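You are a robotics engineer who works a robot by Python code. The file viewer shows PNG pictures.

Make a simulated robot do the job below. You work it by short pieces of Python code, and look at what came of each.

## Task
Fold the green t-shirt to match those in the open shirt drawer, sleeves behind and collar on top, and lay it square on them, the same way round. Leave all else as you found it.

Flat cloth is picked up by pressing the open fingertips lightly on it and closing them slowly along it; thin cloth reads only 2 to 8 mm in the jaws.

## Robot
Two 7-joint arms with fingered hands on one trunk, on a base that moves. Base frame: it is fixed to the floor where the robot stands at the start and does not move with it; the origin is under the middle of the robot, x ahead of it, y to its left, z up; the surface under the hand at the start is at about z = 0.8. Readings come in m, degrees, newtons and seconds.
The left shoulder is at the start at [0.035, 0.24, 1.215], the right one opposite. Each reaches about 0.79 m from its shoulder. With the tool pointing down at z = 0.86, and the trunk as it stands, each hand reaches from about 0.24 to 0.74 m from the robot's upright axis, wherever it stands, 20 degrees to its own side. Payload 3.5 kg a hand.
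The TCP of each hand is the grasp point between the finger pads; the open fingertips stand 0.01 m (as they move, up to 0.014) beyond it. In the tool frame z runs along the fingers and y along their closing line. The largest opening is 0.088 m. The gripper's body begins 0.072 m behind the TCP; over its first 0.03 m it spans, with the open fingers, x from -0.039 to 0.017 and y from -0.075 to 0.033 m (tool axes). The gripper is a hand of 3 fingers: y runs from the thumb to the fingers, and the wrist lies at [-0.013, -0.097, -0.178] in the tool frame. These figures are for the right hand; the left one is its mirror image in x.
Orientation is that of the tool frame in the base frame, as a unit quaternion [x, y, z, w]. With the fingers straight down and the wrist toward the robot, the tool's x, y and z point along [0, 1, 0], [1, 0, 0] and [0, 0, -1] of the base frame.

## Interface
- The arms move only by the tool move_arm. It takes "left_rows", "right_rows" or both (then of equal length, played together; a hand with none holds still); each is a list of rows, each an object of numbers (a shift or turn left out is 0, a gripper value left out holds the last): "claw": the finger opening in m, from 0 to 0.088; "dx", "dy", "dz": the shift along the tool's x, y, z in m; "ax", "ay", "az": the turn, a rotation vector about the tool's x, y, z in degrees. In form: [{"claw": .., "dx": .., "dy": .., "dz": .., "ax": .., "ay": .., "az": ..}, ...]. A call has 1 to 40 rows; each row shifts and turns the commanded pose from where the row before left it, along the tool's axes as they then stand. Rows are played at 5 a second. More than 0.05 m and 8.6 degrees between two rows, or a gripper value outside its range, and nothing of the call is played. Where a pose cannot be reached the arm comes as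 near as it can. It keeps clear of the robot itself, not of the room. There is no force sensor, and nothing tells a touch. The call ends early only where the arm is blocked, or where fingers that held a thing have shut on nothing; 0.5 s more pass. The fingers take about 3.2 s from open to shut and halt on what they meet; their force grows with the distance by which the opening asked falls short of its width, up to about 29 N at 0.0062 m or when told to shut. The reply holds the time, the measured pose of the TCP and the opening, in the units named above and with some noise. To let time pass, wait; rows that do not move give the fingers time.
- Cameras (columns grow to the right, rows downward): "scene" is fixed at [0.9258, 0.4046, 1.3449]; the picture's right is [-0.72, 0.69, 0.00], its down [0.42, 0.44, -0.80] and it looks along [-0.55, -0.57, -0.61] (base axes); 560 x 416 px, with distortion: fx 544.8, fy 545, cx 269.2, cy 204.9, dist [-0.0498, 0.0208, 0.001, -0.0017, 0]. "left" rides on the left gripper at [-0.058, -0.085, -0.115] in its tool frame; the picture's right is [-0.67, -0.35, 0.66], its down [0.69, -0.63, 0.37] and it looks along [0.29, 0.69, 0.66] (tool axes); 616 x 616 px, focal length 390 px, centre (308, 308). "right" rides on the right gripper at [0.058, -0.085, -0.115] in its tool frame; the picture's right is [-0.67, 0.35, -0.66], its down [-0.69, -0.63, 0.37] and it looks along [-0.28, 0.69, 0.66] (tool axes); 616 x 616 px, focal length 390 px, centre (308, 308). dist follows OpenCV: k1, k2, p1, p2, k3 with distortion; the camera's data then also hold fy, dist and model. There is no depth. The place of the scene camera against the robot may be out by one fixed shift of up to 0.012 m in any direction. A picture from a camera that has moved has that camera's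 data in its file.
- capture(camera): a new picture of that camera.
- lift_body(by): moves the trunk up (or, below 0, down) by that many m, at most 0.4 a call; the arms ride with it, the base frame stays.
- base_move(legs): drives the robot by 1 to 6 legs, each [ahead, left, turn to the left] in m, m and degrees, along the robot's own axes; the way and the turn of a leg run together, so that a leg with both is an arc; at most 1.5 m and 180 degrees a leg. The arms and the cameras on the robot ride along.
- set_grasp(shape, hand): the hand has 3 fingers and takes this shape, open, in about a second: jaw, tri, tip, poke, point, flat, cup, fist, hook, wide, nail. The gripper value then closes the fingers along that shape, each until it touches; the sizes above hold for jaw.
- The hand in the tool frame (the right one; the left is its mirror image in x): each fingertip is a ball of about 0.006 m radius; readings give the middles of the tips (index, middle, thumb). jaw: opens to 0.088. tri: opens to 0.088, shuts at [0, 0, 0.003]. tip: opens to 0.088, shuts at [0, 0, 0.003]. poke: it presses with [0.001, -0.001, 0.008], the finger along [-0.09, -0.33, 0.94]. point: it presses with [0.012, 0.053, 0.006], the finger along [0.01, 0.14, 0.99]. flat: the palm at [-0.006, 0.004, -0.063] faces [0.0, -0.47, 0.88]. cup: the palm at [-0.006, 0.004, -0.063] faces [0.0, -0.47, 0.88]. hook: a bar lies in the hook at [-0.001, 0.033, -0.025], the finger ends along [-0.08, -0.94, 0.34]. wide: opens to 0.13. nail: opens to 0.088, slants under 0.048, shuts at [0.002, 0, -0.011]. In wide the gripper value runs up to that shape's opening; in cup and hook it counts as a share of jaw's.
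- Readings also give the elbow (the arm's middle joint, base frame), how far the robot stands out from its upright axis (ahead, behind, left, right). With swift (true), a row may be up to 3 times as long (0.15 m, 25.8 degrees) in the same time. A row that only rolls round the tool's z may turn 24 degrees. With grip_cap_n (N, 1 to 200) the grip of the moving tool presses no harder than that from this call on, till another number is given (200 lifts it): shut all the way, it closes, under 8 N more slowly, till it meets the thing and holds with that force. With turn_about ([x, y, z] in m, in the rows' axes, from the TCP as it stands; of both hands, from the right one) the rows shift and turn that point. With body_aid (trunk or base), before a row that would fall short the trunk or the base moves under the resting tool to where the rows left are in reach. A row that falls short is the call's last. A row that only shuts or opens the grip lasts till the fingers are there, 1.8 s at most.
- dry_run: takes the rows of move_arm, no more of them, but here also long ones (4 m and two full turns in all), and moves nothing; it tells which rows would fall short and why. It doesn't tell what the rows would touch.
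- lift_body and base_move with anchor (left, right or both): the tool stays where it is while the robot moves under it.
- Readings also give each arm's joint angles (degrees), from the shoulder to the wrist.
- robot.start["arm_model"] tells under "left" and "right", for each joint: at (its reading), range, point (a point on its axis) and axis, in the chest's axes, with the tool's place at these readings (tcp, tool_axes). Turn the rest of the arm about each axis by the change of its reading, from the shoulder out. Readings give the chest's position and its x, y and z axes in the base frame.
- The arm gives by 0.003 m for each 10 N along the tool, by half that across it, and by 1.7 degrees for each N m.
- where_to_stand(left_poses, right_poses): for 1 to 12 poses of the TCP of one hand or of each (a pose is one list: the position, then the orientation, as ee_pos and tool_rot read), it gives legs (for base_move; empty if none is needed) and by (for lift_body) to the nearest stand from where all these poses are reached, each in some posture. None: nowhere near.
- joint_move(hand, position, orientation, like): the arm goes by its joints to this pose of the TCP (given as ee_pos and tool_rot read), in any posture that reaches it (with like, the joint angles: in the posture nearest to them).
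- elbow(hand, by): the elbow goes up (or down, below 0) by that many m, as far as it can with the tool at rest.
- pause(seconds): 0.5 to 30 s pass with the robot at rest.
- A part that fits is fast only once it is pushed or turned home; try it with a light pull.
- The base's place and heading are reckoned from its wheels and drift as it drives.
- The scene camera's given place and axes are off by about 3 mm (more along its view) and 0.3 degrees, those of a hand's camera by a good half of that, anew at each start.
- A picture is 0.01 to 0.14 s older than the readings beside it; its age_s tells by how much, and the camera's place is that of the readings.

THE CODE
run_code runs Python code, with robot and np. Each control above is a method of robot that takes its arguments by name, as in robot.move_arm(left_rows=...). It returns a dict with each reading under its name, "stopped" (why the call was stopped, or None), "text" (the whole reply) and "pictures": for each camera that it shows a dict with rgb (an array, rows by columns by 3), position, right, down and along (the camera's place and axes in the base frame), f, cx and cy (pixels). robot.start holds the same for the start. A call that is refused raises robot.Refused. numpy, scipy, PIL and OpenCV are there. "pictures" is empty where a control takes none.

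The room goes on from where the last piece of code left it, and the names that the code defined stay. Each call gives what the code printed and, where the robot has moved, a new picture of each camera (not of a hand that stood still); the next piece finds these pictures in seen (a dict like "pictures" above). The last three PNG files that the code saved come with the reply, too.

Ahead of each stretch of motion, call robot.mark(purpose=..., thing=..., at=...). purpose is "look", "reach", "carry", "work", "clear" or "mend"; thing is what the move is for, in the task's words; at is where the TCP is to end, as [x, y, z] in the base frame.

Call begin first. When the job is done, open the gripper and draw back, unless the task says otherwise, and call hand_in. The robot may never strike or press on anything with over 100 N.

Request:
begin()

```text
The code runs in /workdir/runs/start0.
clock: 0.0
left_ee_pos: [0.4103, 0.1615, 0.9195]
left_tool_rot: [0.707, 0.707, -0.001, 0.0]
left_finger_gap: 0.0877
left_shape: jaw
left_fingertips: [[-0.0044, 0.0489, 0.0013], [0.0093, 0.0497, 0.002], [-0.0003, -0.0503, 0.0019]]
left_joint angles: [9.4, -9.4, -6.2, 128.5, 27.7, -119.5, 41.6]
left_elbow: [0.086, 0.186, 0.922]
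right_ee_pos: [0.4569, -0.1866, 0.9796]
right_tool_rot: [0.707, 0.707, -0.001, -0.001]
right_finger_gap: 0.0876
right_shape: jaw
right_fingertips: [[0.0053, 0.0492, 0.0023], [-0.0096, 0.0506, 0.003], [0.001, -0.0503, 0.001]]
right_joint angles: [26.0, -9.4, 5.6, 124.3, 39.2, -135.4, 45.9]
right_elbow: [0.166, -0.182, 0.947]
trunk travel left (down, up): [-0.292, 0.163]
robot x, y, heading: [-0.0011, -0.0024, 0.1]
stands out: [0.52, 0.23, 0.3, 0.31]
chest position: [-0.0063, -0.0001, 1.2165]
chest axes: [[0.9973, 0.0, -0.0732], [0.0, 1.0, 0.0], [0.0732, 0.0, 0.9973]]
at 0 s; pictures: scene, right, left
```

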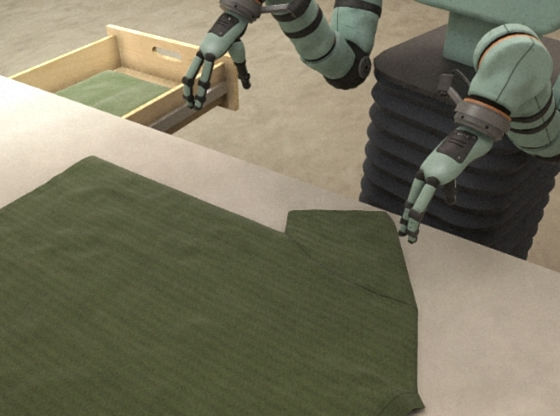

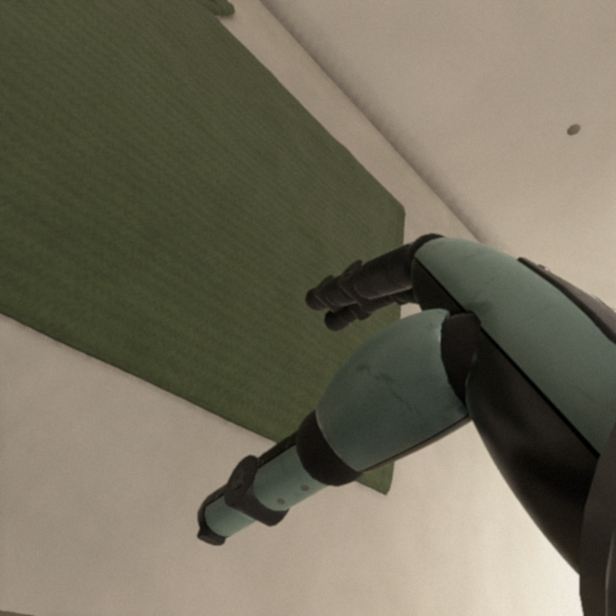

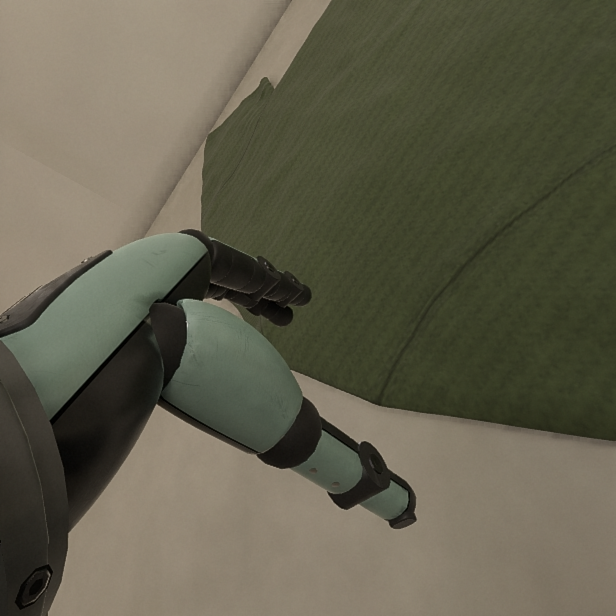

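```python
import numpy as np, cv2
from PIL import Image
print(robot.start.keys())
for k,v in robot.start.items():
    if k not in('pictures','text'): print(k,v)
for k,p in robot.start['pictures'].items():
    print(k,{a:b for a,b in p.items() if a!='rgb'})
p=robot.start['pictures']['scene']
Image.fromarray(p['rgb']).resize((1680,1248),Image.LANCZOS).save('scene0.png')
print([m for m in dir(robot) if not m.startswith('_')])
```

```text
dict_keys(['stopped', 'text', 'clock', 'left_ee_pos', 'left_tool_rot', 'left_finger_gap', 'left_shape', 'left_fingertips', 'left_joint angles', 'left_elbow', 'right_ee_pos', 'right_tool_rot', 'right_finger_gap', 'right_shape', 'right_fingertips', 'right_joint angles', 'right_elbow', 'trunk travel left (down, up)', 'robot x, y, heading', 'stands out', 'chest position', 'chest axes', 'pictures', 'arm_model'])
stopped None
clock 0.0
left_ee_pos [0.4103, 0.1615, 0.9195]
left_tool_rot [0.707, 0.707, -0.001, 0.0]
left_finger_gap 0.0877
left_shape jaw
left_fingertips [[-0.0044, 0.0489, 0.0013], [0.0093, 0.0497, 0.002], [-0.0003, -0.0503, 0.0019]]
left_joint angles [9.4, -9.4, -6.2, 128.5, 27.7, -119.5, 41.6]
left_elbow [0.086, 0.186, 0.922]
right_ee_pos [0.4569, -0.1866, 0.9796]
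right_tool_rot [0.707, 0.707, -0.001, -0.001]
right_finger_gap 0.0876
right_shape jaw
right_fingertips [[0.0053, 0.0492, 0.0023], [-0.0096, 0.0506, 0.003], [0.001, -0.0503, 0.001]]
right_joint angles [26.0, -9.4, 5.6, 124.3, 39.2, -135.4, 45.9]
right_elbow [0.166, -0.182, 0.947]
trunk travel left (down, up) [-0.292, 0.163]
robot x, y, heading [-0.0011, -0.0024, 0.1]
stands out [0.52, 0.23, 0.3, 0.31]
chest position [-0.0063, -0.0001, 1.2165]
chest axes [[0.9973, 0.0, -0.0732], [0.0, 1.0, 0.0], [0.0732, 0.0, 0.9973]]
arm_model {'left': {'at': [9.43, -9.35, -6.17, 128.5, 27.72, -119.45, 41.64], 'range': [[-66.0, 170.0], [-23.0, 147.0], [-147.0, 147.0], [2.0, 144.0], [-164.0, 164.0], [-164.0, 164.0], [-172.0, 172.0]], 'point': [[0.0378, 0.1731, 0.0011], [0.041, 0.2404, 0.0013], [0.0544, 0.2254, -0.0867], [0.1138, 0.1859, -0.2872], [0.1958, 0.1778, -0.2381], [0.3258, 0.1745, -0.0937], [0.3621, 0.1745, -0.1351]], 'axis': [[0.0005, -0.9554, -0.2955], [0.9862, -0.0484, 0.1582], [-0.1483, 0.1661, 0.9749], [-0.179, -0.974, 0.1388], [-0.6689, 0.017, -0.7432], [-0.7623, -0.6472, -0.0017], [-0.6587, 0.0011, 0.7524]], 'slides': [False, False, False, False, False, False, False], 'tcp': [0.4355, 0.1616, -0.2639], 'tool_axes': [[-0.0001, 1.0, -0.0015], [0.9973, 0.0002, 0.0733], [0.0733, -0.0015, -0.9973]]}, 'right': {'at': [25.96, -9.38, 5.62, 124.31, 39.16, -135.36, 45.88], 'range': [[-66.0, 170.0], [-23.0, 147.0], [-147.0, 147.0], [2.0, 144.0], [-164.0, 164.0], [-164.0, 164.0], [-172.0, 172.0]], 'point': [[0.0378, -0.173, 0.0011], [0.0465, -0.2398, 0.003], [0.082, -0.2226, -0.0783], [0.1913, -0.1817, -0.2562], [0.2642, -0.1839, -0.194], [0.3678, -0.1993, -0.0302], [0.404, -0.1993, -0.0716]], 'axis': [[-0.0005, -0.9553, 0.2956], [-0.8984, -0.1294, -0.4198], [0.3931, 0.1896, -0.8997], [0.107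, -0.9813, -0.16], [0.5327, -0.0793, 0.8426], [0.7974, -0.6026, 0.0328], [0.6585, 0.0004, -0.7526]], 'slides': [False, False, False, False, False, False, False], 'tcp': [0.4774, -0.1866, -0.2004], 'tool_axes': [[-0.0004, 1.0, 0.0001], [0.9973, 0.0004, 0.073], [0.073, 0.0002, -0.9973]]}}
scene {'position': array([0.9258, 0.4046, 1.3449]), 'right': array([-0.7205,  0.6934,  0.    ]), 'down': array([ 0.4201,  0.4366, -0.7955]), 'along': array([-0.5516, -0.5732, -0.6059]), 'f': 544.8, 'cx': 269.2, 'cy': 204.9, 'fy': 545.0, 'dist': array([-0.0498,  0.0208,  0.001 , -0.0017,  0.    ]), 'model': 'radial', 'age_s': 0.062}
right {'position': array([ 0.3731, -0.1285,  1.0949]), 'right': array([ 0.3501, -0.6702,  0.6544]), 'down': array([-0.6303, -0.6854, -0.3647]), 'along': array([ 0.693 , -0.2847, -0.6623]), 'f': 390.0, 'cx': 308.0, 'cy': 308.0, 'age_s': 0.034}
left {'position': array([0.3252, 0.1025, 1.0354]), 'right': array([-0.3498, -0.6707, -0.6541]), 'down': array([-0.6301,  0.6851, -0.3655]), 'along': array([ 0.6933,  0.2844, -0.6622]), 'f': 390.0, 'cx': 308.0, 'cy': 308.0, 'age_s': 0.035}
['Refused', 'start']
at 0 s; pictures: scene0.png
```

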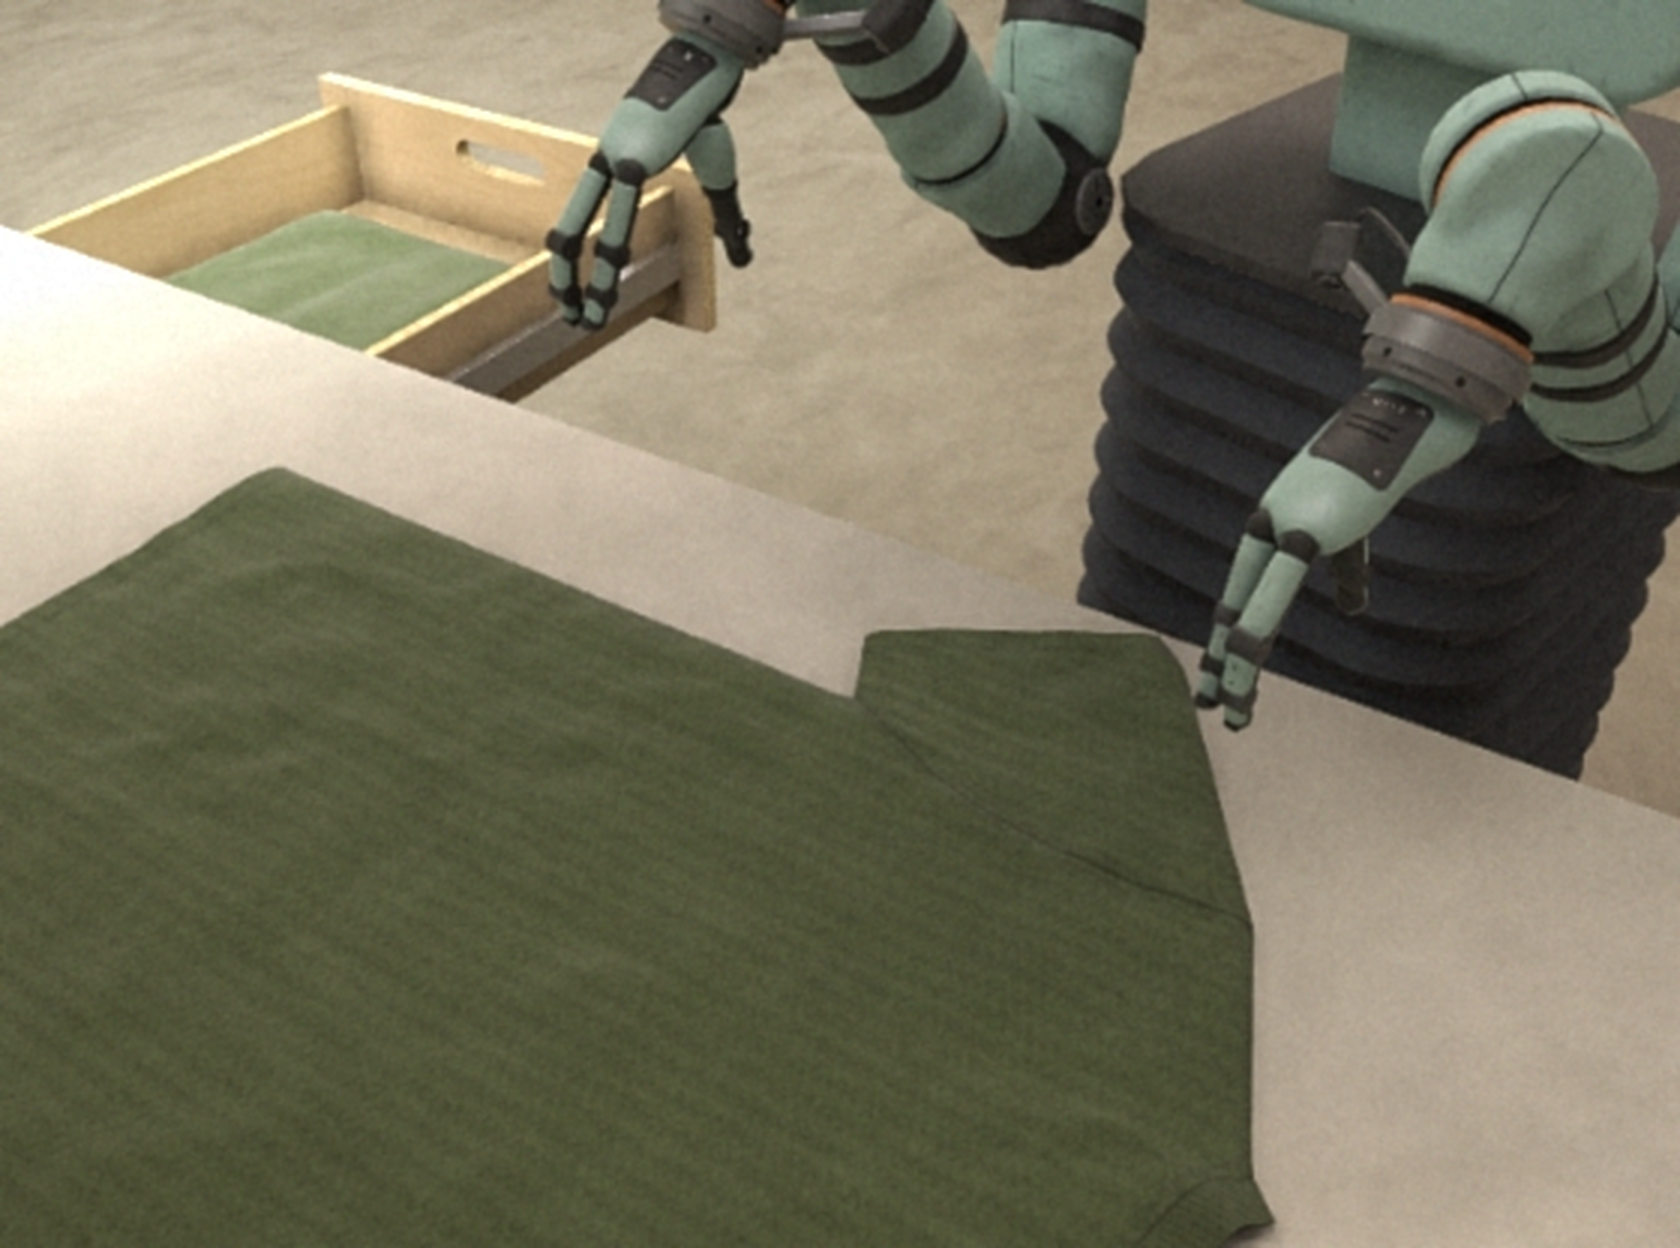

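```python
from scipy.spatial.transform import Rotation as Rot, Slerp
from PIL import ImageDraw
def proj(p,P):
    P=np.asarray(P,float); d=P-np.array(p['position'])
    x=d@np.array(p['right']); y=d@np.array(p['down']); z=d@np.array(p['along'])
    zz=np.where(z>1e-3,z,np.nan)
    x=x/zz; y=y/zz
    if 'dist' in p and p['dist'] is not None:
        k1,k2,p1,p2,k3=p['dist']; r2=x*x+y*y
        r2=np.where(r2<1.2,r2,np.nan)
        s=1+k1*r2+k2*r2*r2+k3*r2**3
        x,y=x*s+2*p1*x*y+p2*(r2+2*x*x), y*s+p1*(r2+2*y*y)+2*p2*x*y
    return np.stack([p['f']*x+p['cx'],p.get('fy',p['f'])*y+p['cy']],-1)
def ray(p,u,v):
    if 'dist' in p and p['dist'] is not None:
        K=np.array([[p['f'],0,p['cx']],[0,p.get('fy',p['f']),p['cy']],[0,0,1]])
        x,y=cv2.undistortPoints(np.array([[[u,v]]],float),K,np.array(p['dist']))[0,0]
    else:
        x=(u-p['cx'])/p['f']; y=(v-p['cy'])/p['f']
    d=x*np.array(p['right'])+y*np.array(p['down'])+np.array(p['along'])
    return np.array(p['position']),d/np.linalg.norm(d)
def bp(p,u,v,z=0.8):
    o,d=ray(p,u,v); return o+d*(z-o[2])/d[2]
def tri(*obs):
    A=np.zeros((3,3));b=np.zeros(3)
    for p,u,v in obs:
        o,d=ray(p,u,v); M=np.eye(3)-np.outer(d,d); A+=M;b+=M@o
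    X=np.linalg.solve(A,b)
    return X,[float(np.linalg.norm(np.cross(X-ray(*o)[0],ray(*o)[1]))) for o in obs]
def ortho(p,z=0.8,xr=(0.1,1.2),yr=(-0.8,0.6),res=0.001,grid=0.1,gain=1.0):
    # up = +x, left = +y
    xs=np.arange(xr[1],xr[0],-res); ys=np.arange(yr[1],yr[0],-res)
    X,Y=np.meshgrid(xs,ys,indexing='ij')
    uv=proj(p,np.stack([X,Y,np.full_like(X,z)],-1))
    uv=np.nan_to_num(uv,nan=-10).astype(np.float32)
    im=cv2.remap(np.ascontiguousarray(p['rgb']),uv[...,0],uv[...,1],cv2.INTER_CUBIC)
    im=np.clip(im.astype(float)*gain,0,255).astype(np.uint8)
    if grid:
        ov=im.copy()
        for x in np.arange(np.ceil(xr[0]/grid)*grid,xr[1],grid):
            r=int(round((xr[1]-x)/res)); cv2.line(ov,(0,r),(im.shape[1],r),(0,200,255),1)
        for y in np.arange(np.ceil(yr[0]/grid)*grid,yr[1],grid):
            c=int(round((yr[1]-y)/res)); cv2.line(ov,(c,0),(c,im.shape[0]),(0,200,255),1)
        im=cv2.addWeighted(im,0.65,ov,0.35,0)
        for x in np.arange(np.ceil(xr[0]/grid)*grid,xr[1],grid):
            r=int(round((xr[1]-x)/res)); cv2.putText(im,'%.2f'%x,(2,r-2),0,0.45,(255,255,0),1)
        for y in np.arange(np.ceil(yr[0]/grid)*grid,yr[1],grid):
            c=int(round((yr[1]-y)/res)); cv2.putText(im,'%.2f'%y,(c+2,12),0,0.45,(255,255,0),1)
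    return im
def save(im,n): Image.fromarray(im).save(n)
S0=robot.start['pictures']
for k in S0: save(ortho(S0[k],gain=1.3),f'o_{k}.png')
```

```text
at 0 s; pictures: o_scene.png, o_right.png, o_left.png
```

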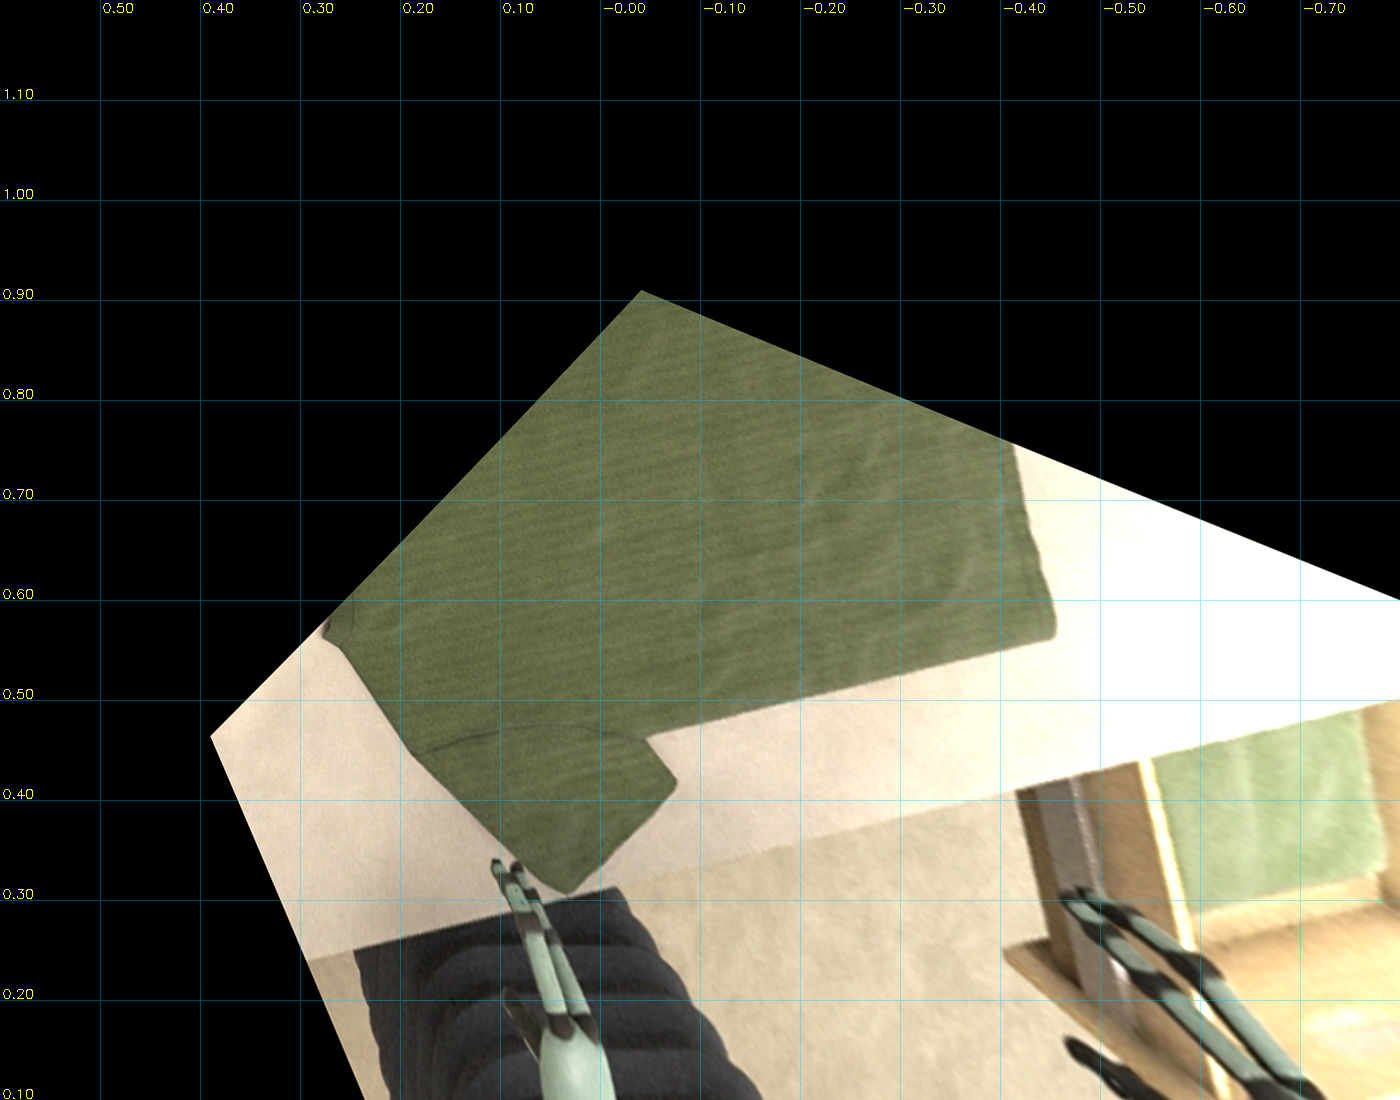

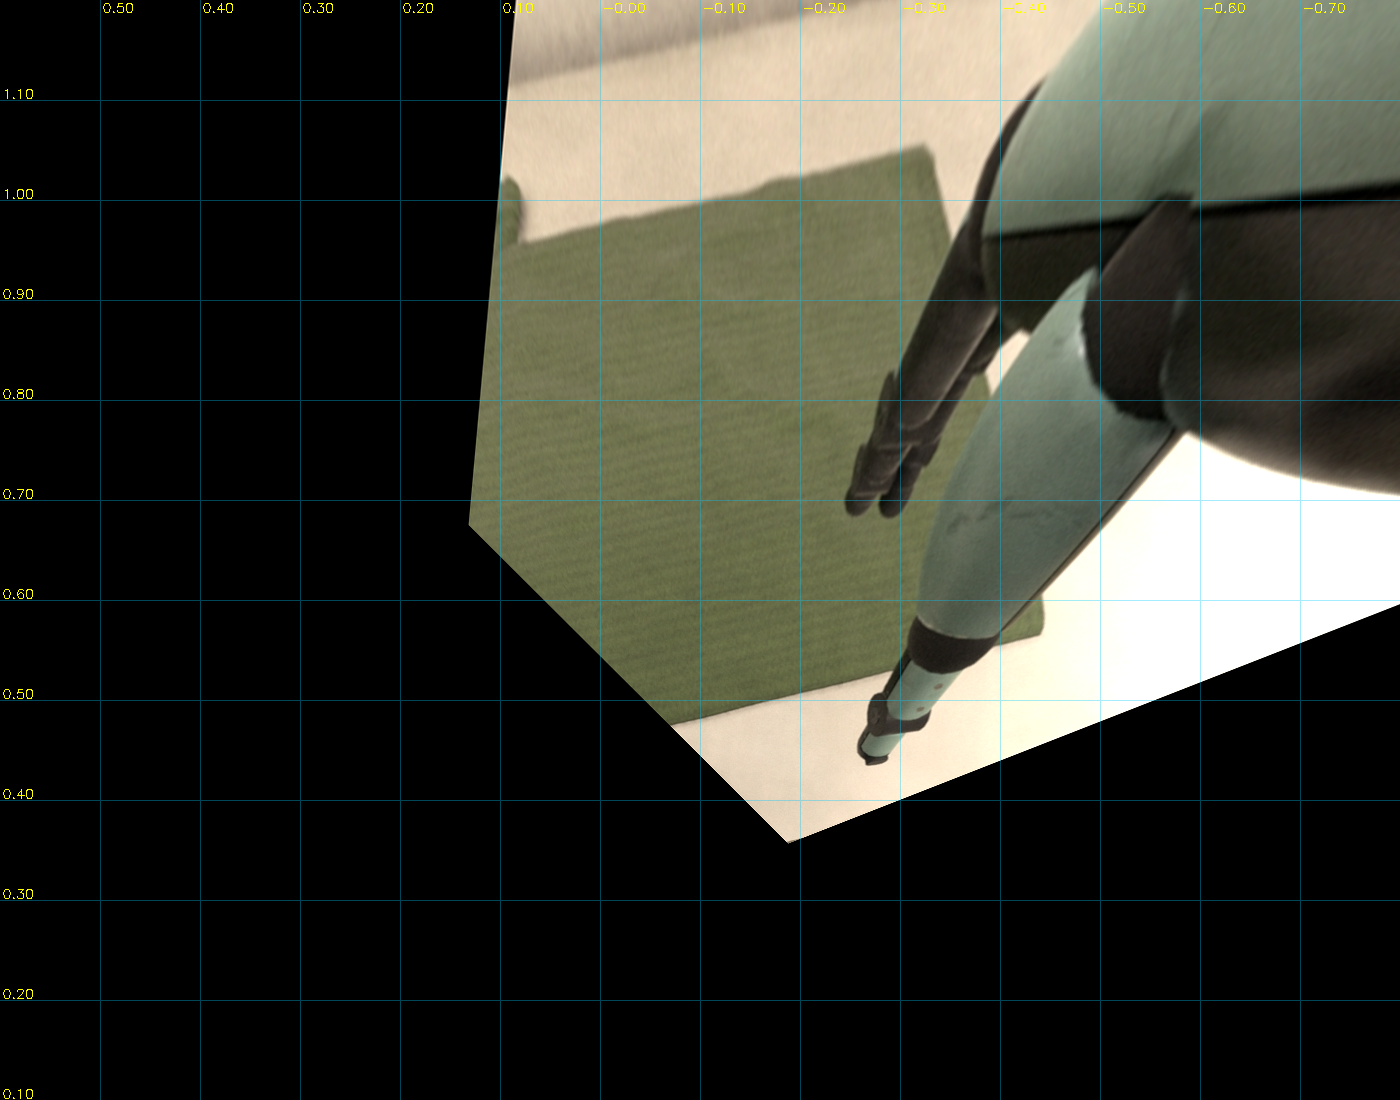

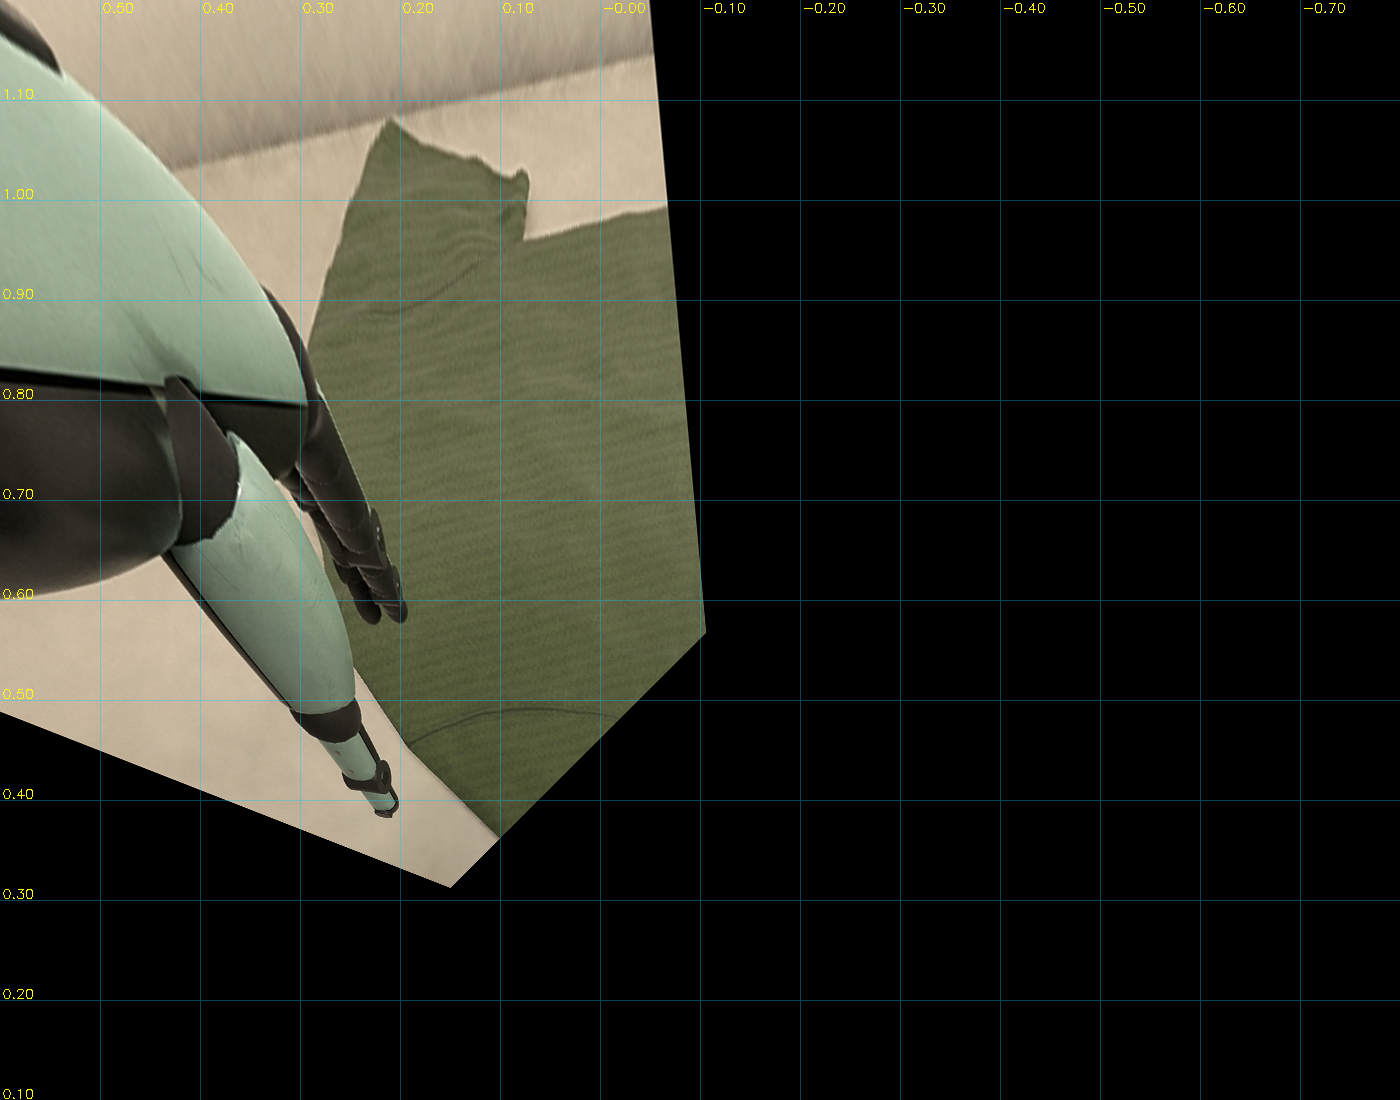

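```python
def cap(cam,n=1):
    ps=[robot.capture(camera=cam)['pictures'][cam] for _ in range(n)]
    p=dict(ps[-1]); p['rgb']=np.mean([q['rgb'].astype(float) for q in ps],0).round().astype(np.uint8); return p
sc0=cap('scene',8)
a=bp(sc0,0/3,225/3); b=bp(sc0,1679/3,820/3); print(a,b,np.degrees(np.arctan2(a[0]-b[0],b[1]-a[1])))
TH=np.radians(13.4)
U=np.array([np.cos(TH),np.sin(TH),0]);V=np.array([-np.sin(TH),np.cos(TH),0]);Z=np.array([0,0,1.])
def T(P): P=np.asarray(P); return np.stack([P@U,P@V,P[...,2]],-1)
def B(u,v,z): return u*U+v*V+z*Z
for z in (0.78,0.76,0.74,0.70):
    print(z,[np.round(T(bp(sc0,x/3,y/3,z)),3) for x,y in [(322,75),(712,175),(345,105),(30,232),(670,188),(368,352)]])
for z in (0.70,0.66,0.62):
    print(z,[np.round(T(bp(sc0,x/3,y/3,z)),3) for x,y in [(330,210),(510,265),(170,277),(362,200),(712,330)]])
Image.fromarray(sc0['rgb'][10:150,0:260]).resize((1560,840),Image.BICUBIC).save('dr.png')
Image.fromarray(np.clip(sc0['rgb'][330:416,330:460]*1.8,0,255).astype(np.uint8)).resize((1040,688),Image.BICUBIC).save('col.png')
```

```text
[ 0.53978872 -0.94562474  0.8       ] [0.24102399 0.29518415 0.8       ] 13.538103416990321
0.78 [array([-0.129, -1.132,  0.78 ]), array([-0.126, -0.641,  0.78 ]), array([-0.079, -1.048,  0.78 ]), array([ 0.276, -1.055,  0.78 ]), array([-0.082, -0.655,  0.78 ]), array([ 0.277, -0.661,  0.78 ])]
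0.76 [array([-0.168, -1.178,  0.76 ]), array([-0.166, -0.67 ,  0.76 ]), array([-0.117, -1.091,  0.76 ]), array([ 0.251, -1.099,  0.76 ]), array([-0.12 , -0.684,  0.76 ]), array([ 0.252, -0.69 ,  0.76 ])]
0.74 [array([-0.208, -1.225,  0.74 ]), array([-0.205, -0.699,  0.74 ]), array([-0.155, -1.134,  0.74 ]), array([ 0.225, -1.143,  0.74 ]), array([-0.159, -0.714,  0.74 ]), array([ 0.227, -0.72 ,  0.74 ])]
0.7 [array([-0.288, -1.317,  0.7  ]), array([-0.285, -0.757,  0.7  ]), array([-0.231, -1.221,  0.7  ]), array([ 0.174, -1.23 ,  0.7  ]), array([-0.235, -0.773,  0.7  ]), array([ 0.176, -0.78 ,  0.7  ])]
0.7 [array([-0.015, -1.021,  0.7  ]), array([-0.014, -0.79 ,  0.7  ]), array([ 0.169, -1.035,  0.7  ]), array([-0.049, -1.012,  0.7  ]), array([-0.009, -0.561,  0.7  ])]
0.66 [array([-0.077, -1.096,  0.66 ]), array([-0.077, -0.85 ,  0.66 ]), array([ 0.118, -1.111,  0.66 ]), array([-0.114, -1.086,  0.66 ]), array([-0.071, -0.607,  0.66 ])]
0.62 [array([-0.14, -1.17,  0.62]), array([-0.139, -0.91 ,  0.62 ]), array([ 0.066, -1.186,  0.62 ]), array([-0.178, -1.16 ,  0.62 ]), array([-0.133, -0.653,  0.62 ])]
at 0 s; pictures: dr.png, col.png
```

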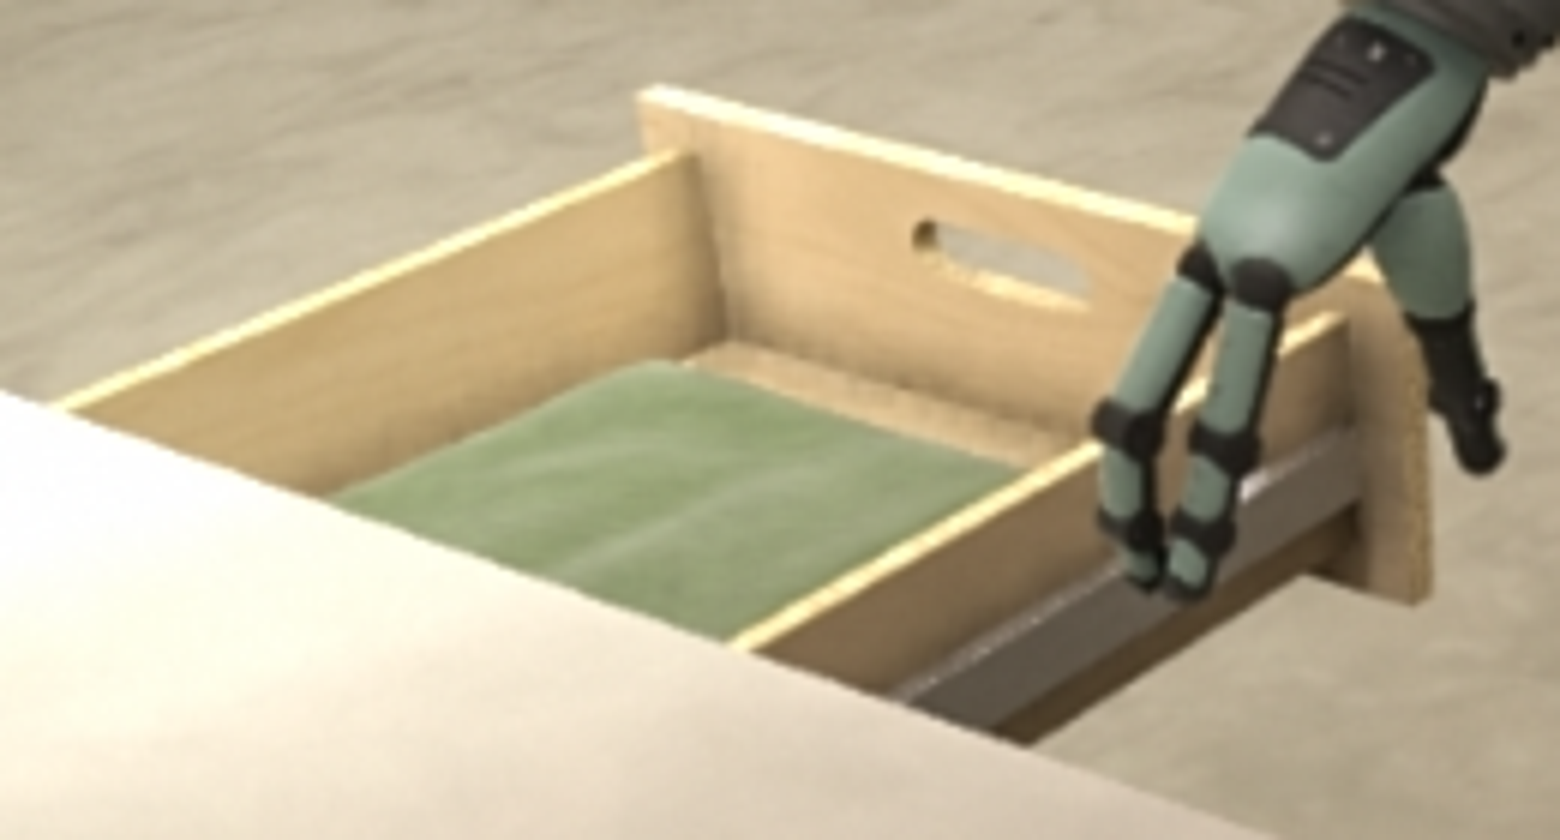

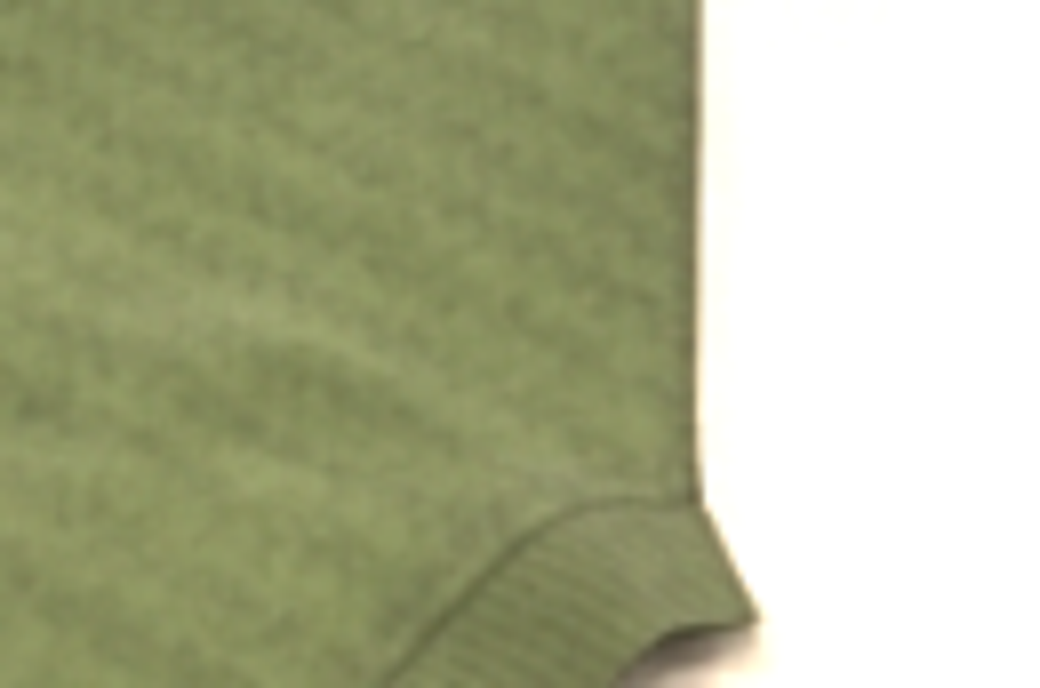

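```python
TH=np.radians(13.5)
U=np.array([np.cos(TH),np.sin(TH),0]);V=np.array([-np.sin(TH),np.cos(TH),0])
R0=np.array([[0,1,0],[1,0,0],[0,0,-1.]]).T
def ori(yaw=0,pitch=0,roll=0):
    # yaw about up, relative to table normal; pitch>0: fingers point forward (tool +y side); roll about the closing line
    return Rot.from_euler('z',np.degrees(TH)+yaw,degrees=True)*Rot.from_matrix(R0)*Rot.from_euler('x',-pitch,degrees=True)*Rot.from_euler('y',roll,degrees=True)
print(ori(0,20).as_matrix().T)
last=robot.start
def pose(h,r=None):
    r=r or last; return np.array(r[h+'_ee_pos']),Rot.from_quat(r[h+'_tool_rot'])
def row(p0,r0,p1,r1,claw=None):
    d=r0.inv().apply(p1-p0); a=(r0.inv()*r1).as_rotvec(degrees=True)
    o=dict(dx=float(d[0]),dy=float(d[1]),dz=float(d[2]),ax=float(a[0]),ay=float(a[1]),az=float(a[2]))
    if claw is not None: o['claw']=float(claw)
    return o
def P7(p,r): return [float(x) for x in p]+[float(x) for x in r.as_quat()]
for u in (0.7,0.8,0.93,1.0):
  for pit in (0,25):
    try:
        r=robot.where_to_stand(left_poses=[P7(B(u,0.2,0.805),ori(0,pit))],right_poses=[P7(B(u,-0.25,0.805),ori(0,pit))])
        print(u,pit,r['text'][:300])
    except Exception as e: print(u,pit,e)
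p,r=pose('left')
for u in (0.7,0.8,0.93):
    print(robot.dry_run(left_rows=[row(p,r,B(u,0.2,0.805),ori(0,0))])['text'])
```

```text
[[-0.23344536  0.97236992  0.        ]
 [ 0.91372884  0.21936689  0.34202014]
 [ 0.3325701   0.07984302 -0.93969262]]
0.7 0 legs: [[0.075, 0.0, 0.0]]
by: -0.2
0.7 25 legs: [[0.075, 0.075, 0.0]]
by: -0.1
0.8 0 legs: [[0.225, -0.075, 0.0]]
by: -0.2
0.8 25 legs: [[0.15, 0.0, 0.0]]
by: -0.2
0.93 0 legs: [[0.225, 0.0, 0.0], [0.0, 0.0, 15.0]]
by: -0.2
0.93 25 legs: [[0.225, 0.0, 0.0], [0.0, 0.0, 15.0]]
by: -0.2
1.0 0 legs: None
by: None
1.0 25 legs: [[0.225, 0.0, 0.0], [0.0, 0.0, 15.0]]
by: -0.2
every row is in reach
left fingertips at the last pose, as now bent (base frame): [[0.682, 0.365, 0.805], [0.68, 0.378, 0.804], [0.584, 0.346, 0.806]]
left hand would fall short: row 1 (row 1: the arm is stretched; short by 0.059 m and 2.0 degrees; the last pose is in reach with the trunk moved by -0.15 m; with body_aid the robot looks for a place from which the rows are in reach)
left fingertips at the last pose, as now bent (base frame): [[0.779, 0.388, 0.805], [0.777, 0.402, 0.804], [0.682, 0.37, 0.806]]
left hand would fall short: row 1 (row 1: the arm is stretched; short by 0.187 m and 5.0 degrees; no clear posture reaches the last pose from here; it does with the base 0.2 m ahead and 0.0 to the left and the trunk moved by -0.15; with body_aid the robot looks for a place from which the rows are in reach)
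left fingertips at the last pose, as now bent (base frame): [[0.906, 0.418, 0.805], [0.903, 0.432, 0.804], [0.808, 0.4, 0.806]]
at 0 s; pictures: scene
```

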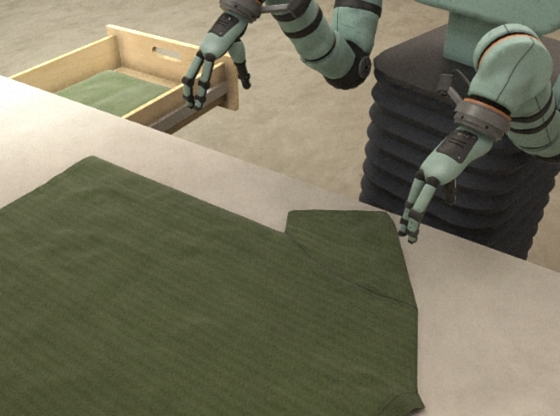

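```python
robot.mark(purpose="reach",thing="green t-shirt",at=[float(x) for x in B(0.41,-0.11,0.92)])
last=robot.base_move(legs=[[0.032,-0.266,13.4]])
print(last['text'])
x,y,h=last['robot x, y, heading']; print(T(np.array([x,y,0])),h)
```

```text
clock: 3.5
left_ee_pos: [0.4256, -0.0032, 0.9196]
left_tool_rot: [0.622, 0.783, -0.001, -0.001]
left_finger_gap: 0.0877
left_shape: jaw
left_fingertips: [[-0.0044, 0.0489, 0.0013], [0.0093, 0.0497, 0.002], [-0.0003, -0.0503, 0.0019]]
left_joint angles: [9.7, -7.2, -7.2, 128.6, 29.5, -120.4, 44.4]
left_elbow: [0.104, -0.042, 0.92]
right_ee_pos: [0.55, -0.332, 0.9797]
right_tool_rot: [0.622, 0.783, -0.001, -0.001]
right_finger_gap: 0.0877
right_shape: jaw
right_fingertips: [[0.0053, 0.0492, 0.0023], [-0.0096, 0.0506, 0.003], [0.001, -0.0503, 0.001]]
right_joint angles: [25.9, -7.7, 4.6, 124.3, 41.1, -136.2, 48.3]
right_elbow: [0.268, -0.401, 0.946]
trunk travel left (down, up): [-0.292, 0.163]
robot x, y, heading: [0.0652, -0.2533, 13.0]
stands out: [0.52, 0.24, 0.3, 0.31]
chest position: [0.0568, -0.2551, 1.2164]
chest axes: [[0.9714, 0.226, -0.0733], [-0.2266, 0.974, 0.0003], [0.0715, 0.0163, 0.9973]]
[ 0.00426681 -0.26152194  0.        ] 13.0
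at 4 s; pictures: scene, right, left
```

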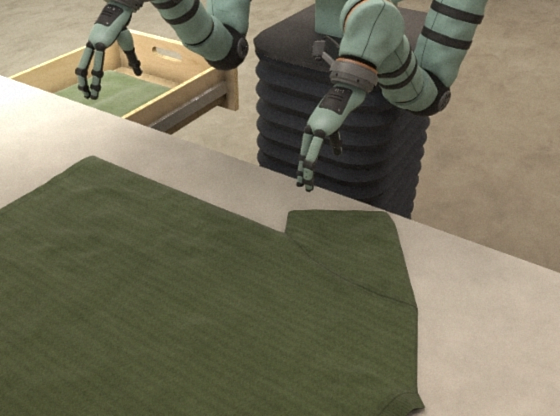

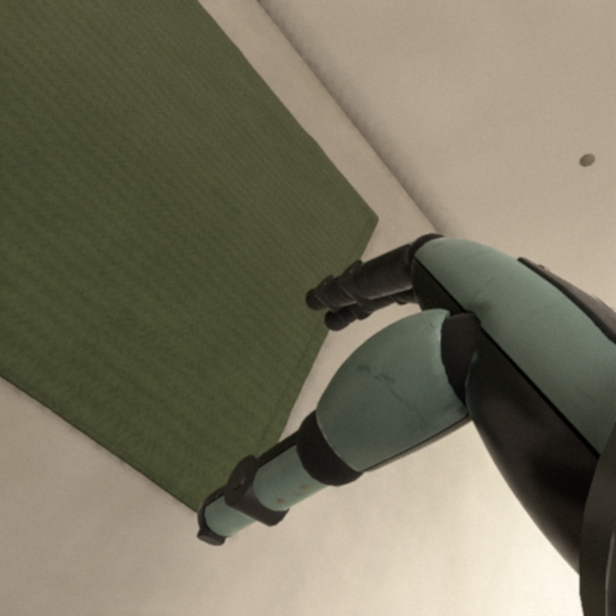

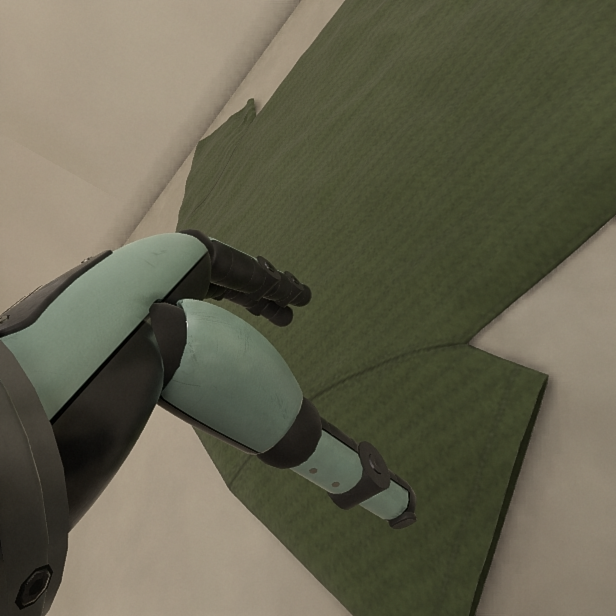

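```python
CAM={'right':dict(pos=np.array([0.058,-0.085,-0.115])),'left':dict(pos=np.array([-0.058,-0.085,-0.115]))}
for h in CAM:
    p,r=pose(h,robot.start); c=S0[h]
    CAM[h]=dict(pos=r.inv().apply(c['position']-p),right=r.inv().apply(c['right']),down=r.inv().apply(c['down']),along=r.inv().apply(c['along']))
def simcam(h,p,r):
    c=CAM[h]; return dict(position=p+r.apply(c['pos']),right=r.apply(c['right']),down=r.apply(c['down']),along=r.apply(c['along']),f=390.,cx=308.,cy=308.)
CMD={h:pose(h) for h in('left','right')}
CLAW={'left':0.088,'right':0.088}
def plan(ways,step=0.045,astep=8.0,start=None):
    # ways: {hand:[(p,r,claw),...]} equal lengths; returns rows
    hs=list(ways); n=len(ways[hs[0]]); rows={h:[] for h in hs}
    cur={h:(start or CMD)[h] for h in hs}; cl={h:CLAW[h] for h in hs}
    for i in range(n):
        k=1
        st=step[i] if isinstance(step,(list,tuple)) else step
        for h in hs:
            p,r=ways[h][i][:2]
            k=max(k,int(np.ceil(np.linalg.norm(p-cur[h][0])/st-1e-6)),int(np.ceil(np.degrees((cur[h][1].inv()*r).magnitude())/astep-1e-6)))
        for h in hs:
            w=ways[h][i]; p,r=w[:2]; c=w[2] if len(w)>2 else None
            p0,r0=cur[h]; rv=(r0.inv()*r).as_rotvec(); pp,rp=p0,r0
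            for j in range(1,k+1):
                t=j/k; pn=p0+(p-p0)*t; rn=r0*Rot.from_rotvec(rv*t)
                rows[h].append(row(pp,rp,pn,rn,None if c is None else cl[h]+(c-cl[h])*t)); pp,rp=pn,rn
            cur[h]=(p,r)
            if c is not None: cl[h]=c
    return rows,cur,cl
def dry(ways,**k):
    rows,cur,cl=plan(ways,**k)
    print({h:len(v) for h,v in rows.items()})
    t=robot.dry_run(**{h+'_rows':v for h,v in rows.items()})['text']
    print('\n'.join(l for l in t.split('\n') if 'fingertips' not in l))
def status(r=None):
    r=r or last
    print('stopped:',r['stopped'],'clock',r['clock'],'trunk',r['trunk travel left (down, up)'],'chest',np.round(T(np.array(r['chest position'])),3))
    for h in('left','right'):
        p,q=pose(h,r); print(h,np.round(T(p),4),'err',np.round(T(p-CMD[h][0]),4),round(np.degrees((q.inv()*CMD[h][1]).magnitude()),1),'gap',r[h+'_finger_gap'],'elbow',np.round(T(np.array(r[h+'_elbow'])),3),r[h+'_joint angles'])
def go(ways,step=0.045,astep=8.0,**kw):
    global last
    rows,cur,cl=plan(ways,step,astep)
    n=len(next(iter(rows.values())))
    assert n<=40,n
    last=robot.move_arm(**{h+'_rows':v for h,v in rows.items()},**kw)
    CMD.update(cur); CLAW.update(cl)
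    status()
    extra=[l for l in last['text'].split('\n') if not any(l.startswith(s) for s in('clock','left_','right_','trunk t','robot x','stands','chest'))]
    if extra: print(extra)
    return last
pts=np.array([B(u,v,0.66) for u,v in[(-0.08,-0.78),(-0.08,-1.1),(0.29,-1.1),(0.29,-0.78)]])
for (u,v,z,yaw,pit) in [(0.20,-0.78,1.0,-80,-20),(0.15,-0.78,1.0,-90,-15),(0.2,-0.75,1.0,-100,-15),(0.12,-0.8,1.0,-75,-20)]:
    p,r=B(u,v,z),ori(yaw,pit)
    c=simcam('right',p,r); print((u,v,z,yaw,pit),np.round(T(c['position']),2),np.round(proj(c,pts)).tolist())
    dry({'right':[(p,r)]})
```

```text
(0.2, -0.78, 1.0, -80, -20) [ 0.25 -0.73  1.14] [[294.0, 539.0], [424.0, 373.0], [297.0, 181.0], [99.0, 309.0]]
{'right': 11}
every row is in reach
(0.15, -0.78, 1.0, -90, -15) [ 0.21 -0.73  1.13] [[278.0, 507.0], [382.0, 324.0], [220.0, 147.0], [22.0, 306.0]]
{'right': 12}
right hand would fall short: row 5, 6, 7 (row 5: joint 4 at its end (1 is at the shoulder); short by 0.024 m and 5.0 degrees; another posture of the arm reaches the last pose; with body_aid the robot looks for a place from which the rows are in reach)
(0.2, -0.75, 1.0, -100, -15) [ 0.27 -0.71  1.13] [[329.0, 469.0], [394.0, 288.0], [219.0, 138.0], [72.0, 327.0]]
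{'right': 13}
right hand would fall short: row 8 (row 8: joint 4, 6 at its end (1 is at the shoulder); short by 0.031 m and 8.0 degrees; another posture of the arm reaches the last pose; with body_aid the robot looks for a place from which the rows are in reach)
(0.12, -0.8, 1.0, -75, -20) [ 0.17 -0.75  1.14] [[233.0, 520.0], [394.0, 363.0], [273.0, 151.0], [42.0, 249.0]]
{'right': 11}
right hand would fall short: row 5, 6 (row 5: joint 4 at its end (1 is at the shoulder); short by 0.045 m and 7.0 degrees; another posture of the arm reaches the last pose; with body_aid the robot looks for a place from which the rows are in reach)
at 4 s; pictures: scene
```

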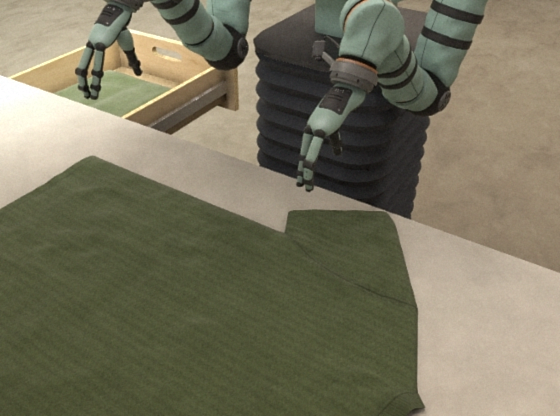

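```python
S1={k:dict(v) for k,v in seen.items()} if 'right' in seen else None
S1={'left':cap('left',3),'right':cap('right',3),'scene':cap('scene',4)}
mask=np.zeros((616,616),np.uint8)
cv2.fillPoly(mask,[np.array([(300,290),(350,255),(425,228),(525,255),(616,300),(616,616),(575,616),(570,570),(465,430),(360,480),(290,515),(215,550),(190,520),(235,455),(300,415),(335,345)])],1)
gu,gv=np.meshgrid(np.linspace(-0.12,0.31,9),np.linspace(-1.12,-0.74,9))
G=np.array([B(a,b,0.66) for a,b in zip(gu.ravel(),gv.ravel())])
res=[]
p0,r0=CMD['right']
import itertools
for u,v,z,yaw,pit,rol in itertools.product((0.2,0.26,0.32),(-0.7,-0.78,-0.86),(1.0,1.06),range(-120,-29,10),(-40,-30,-20,-10,0),(-30,-20,-10,0,10,20,30)):
    p,r=B(u,v,z),ori(yaw,pit,rol); uv=proj(simcam('right',p,r),G)
    ok=np.isfinite(uv).all(1)&(uv>5).all(1)&(uv<610).all(1)
    iu=np.clip(np.nan_to_num(uv),0,615).astype(int)
    f=(ok&(mask[iu[:,1],iu[:,0]]==0)).mean()
    res.append((f,np.degrees((r0.inv()*r).magnitude()),u,v,z,yaw,pit,rol))
res=[x for x in res if x[0]>0.95]; res.sort(key=lambda x:x[1]); print(len(res))
for x in res[:12]:
    print(np.round(x,2)); dry({'right':[(B(*x[2:5]),ori(*x[5:]))]})
```

```text
117
[  0.96  55.6    0.2   -0.78   1.06 -40.   -40.   -30.  ]
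{'right': 10}
every row is in reach
[  0.99  56.04   0.2   -0.7    1.06 -50.   -20.   -30.  ]
{'right': 9}
every row is in reach
[  0.96  56.04   0.26  -0.7    1.06 -50.   -20.   -30.  ]
{'right': 8}
every row is in reach
[  0.99  57.77   0.2   -0.78   1.06 -50.   -30.   -30.  ]
{'right': 10}
every row is in reach
[  0.96  57.77   0.26  -0.78   1.06 -50.   -30.   -30.  ]
{'right': 9}
every row is in reach
[  0.95  60.98   0.2   -0.78   1.06 -50.   -40.   -30.  ]
{'right': 10}
every row is in reach
[  0.95  63.96   0.2   -0.7    1.   -60.   -20.   -30.  ]
{'right': 8}
every row is in reach
[  1.    63.96   0.2   -0.7    1.06 -60.   -20.   -30.  ]
{'right': 9}
every row is in reach
[  0.98  63.96   0.26  -0.7    1.06 -60.   -20.   -30.  ]
{'right': 8}
every row is in reach
[  0.96  64.32   0.2   -0.7    1.   -60.   -10.   -30.  ]
{'right': 9}
right hand would fall short: row 6, 7 (row 6: joint 4, 6 at its end (1 is at the shoulder); short by 0.026 m and 4.0 degrees; another posture of the arm reaches the last pose; with body_aid the robot looks for a place from which the rows are in reach)
[  0.96  64.32   0.2   -0.7    1.06 -60.   -10.   -30.  ]
{'right': 9}
right hand would fall short: row 5, 6, 7 (row 5: joint 4, 6 at its end (1 is at the shoulder); short by 0.005 m and 1.0 degrees; another posture of the arm reaches the last pose; with body_aid the robot looks for a place from which the rows are in reach)
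[  0.95  64.32   0.26  -0.7    1.06 -60.   -10.   -30.  ]
{'right': 9}
every row is in reach
at 4 s; pictures: scene
```

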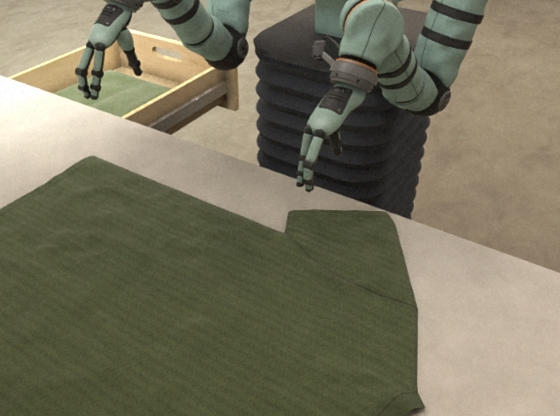

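```python
p=B(0.2,-0.78,1.04)
robot.mark(purpose="look",thing="shirts in the open shirt drawer",at=[float(x) for x in p])
go({'right':[(p,ori(-53,-30,-30))]})
D1=cap('right',6)
Image.fromarray(D1['rgb']).resize((1232,1232),Image.BICUBIC).save('d1.png')
```

```text
stopped: None clock 8.0 trunk [-0.292, 0.163] chest [-0.005 -0.262  1.217]
left [ 0.413  -0.103   0.9198] err [-0.0001 -0.0005  0.0002] 0.0 gap 0.0877 elbow [ 0.092 -0.064  0.921] [9.8, -7.0, -7.1, 128.4, 29.6, -120.2, 44.4]
right [ 0.1992 -0.7794  1.0415] err [-0.0008  0.0006  0.0015] 0.2 gap 0.0877 elbow [ 0.026 -0.74   1.401] [23.8, 131.8, -48.0, 126.8, 117.4, -82.0, 79.9]
["right joints allow a turn about the tool's z of: [80.0, -80.0]"]
at 8 s; pictures: scene, right, d1.png
```

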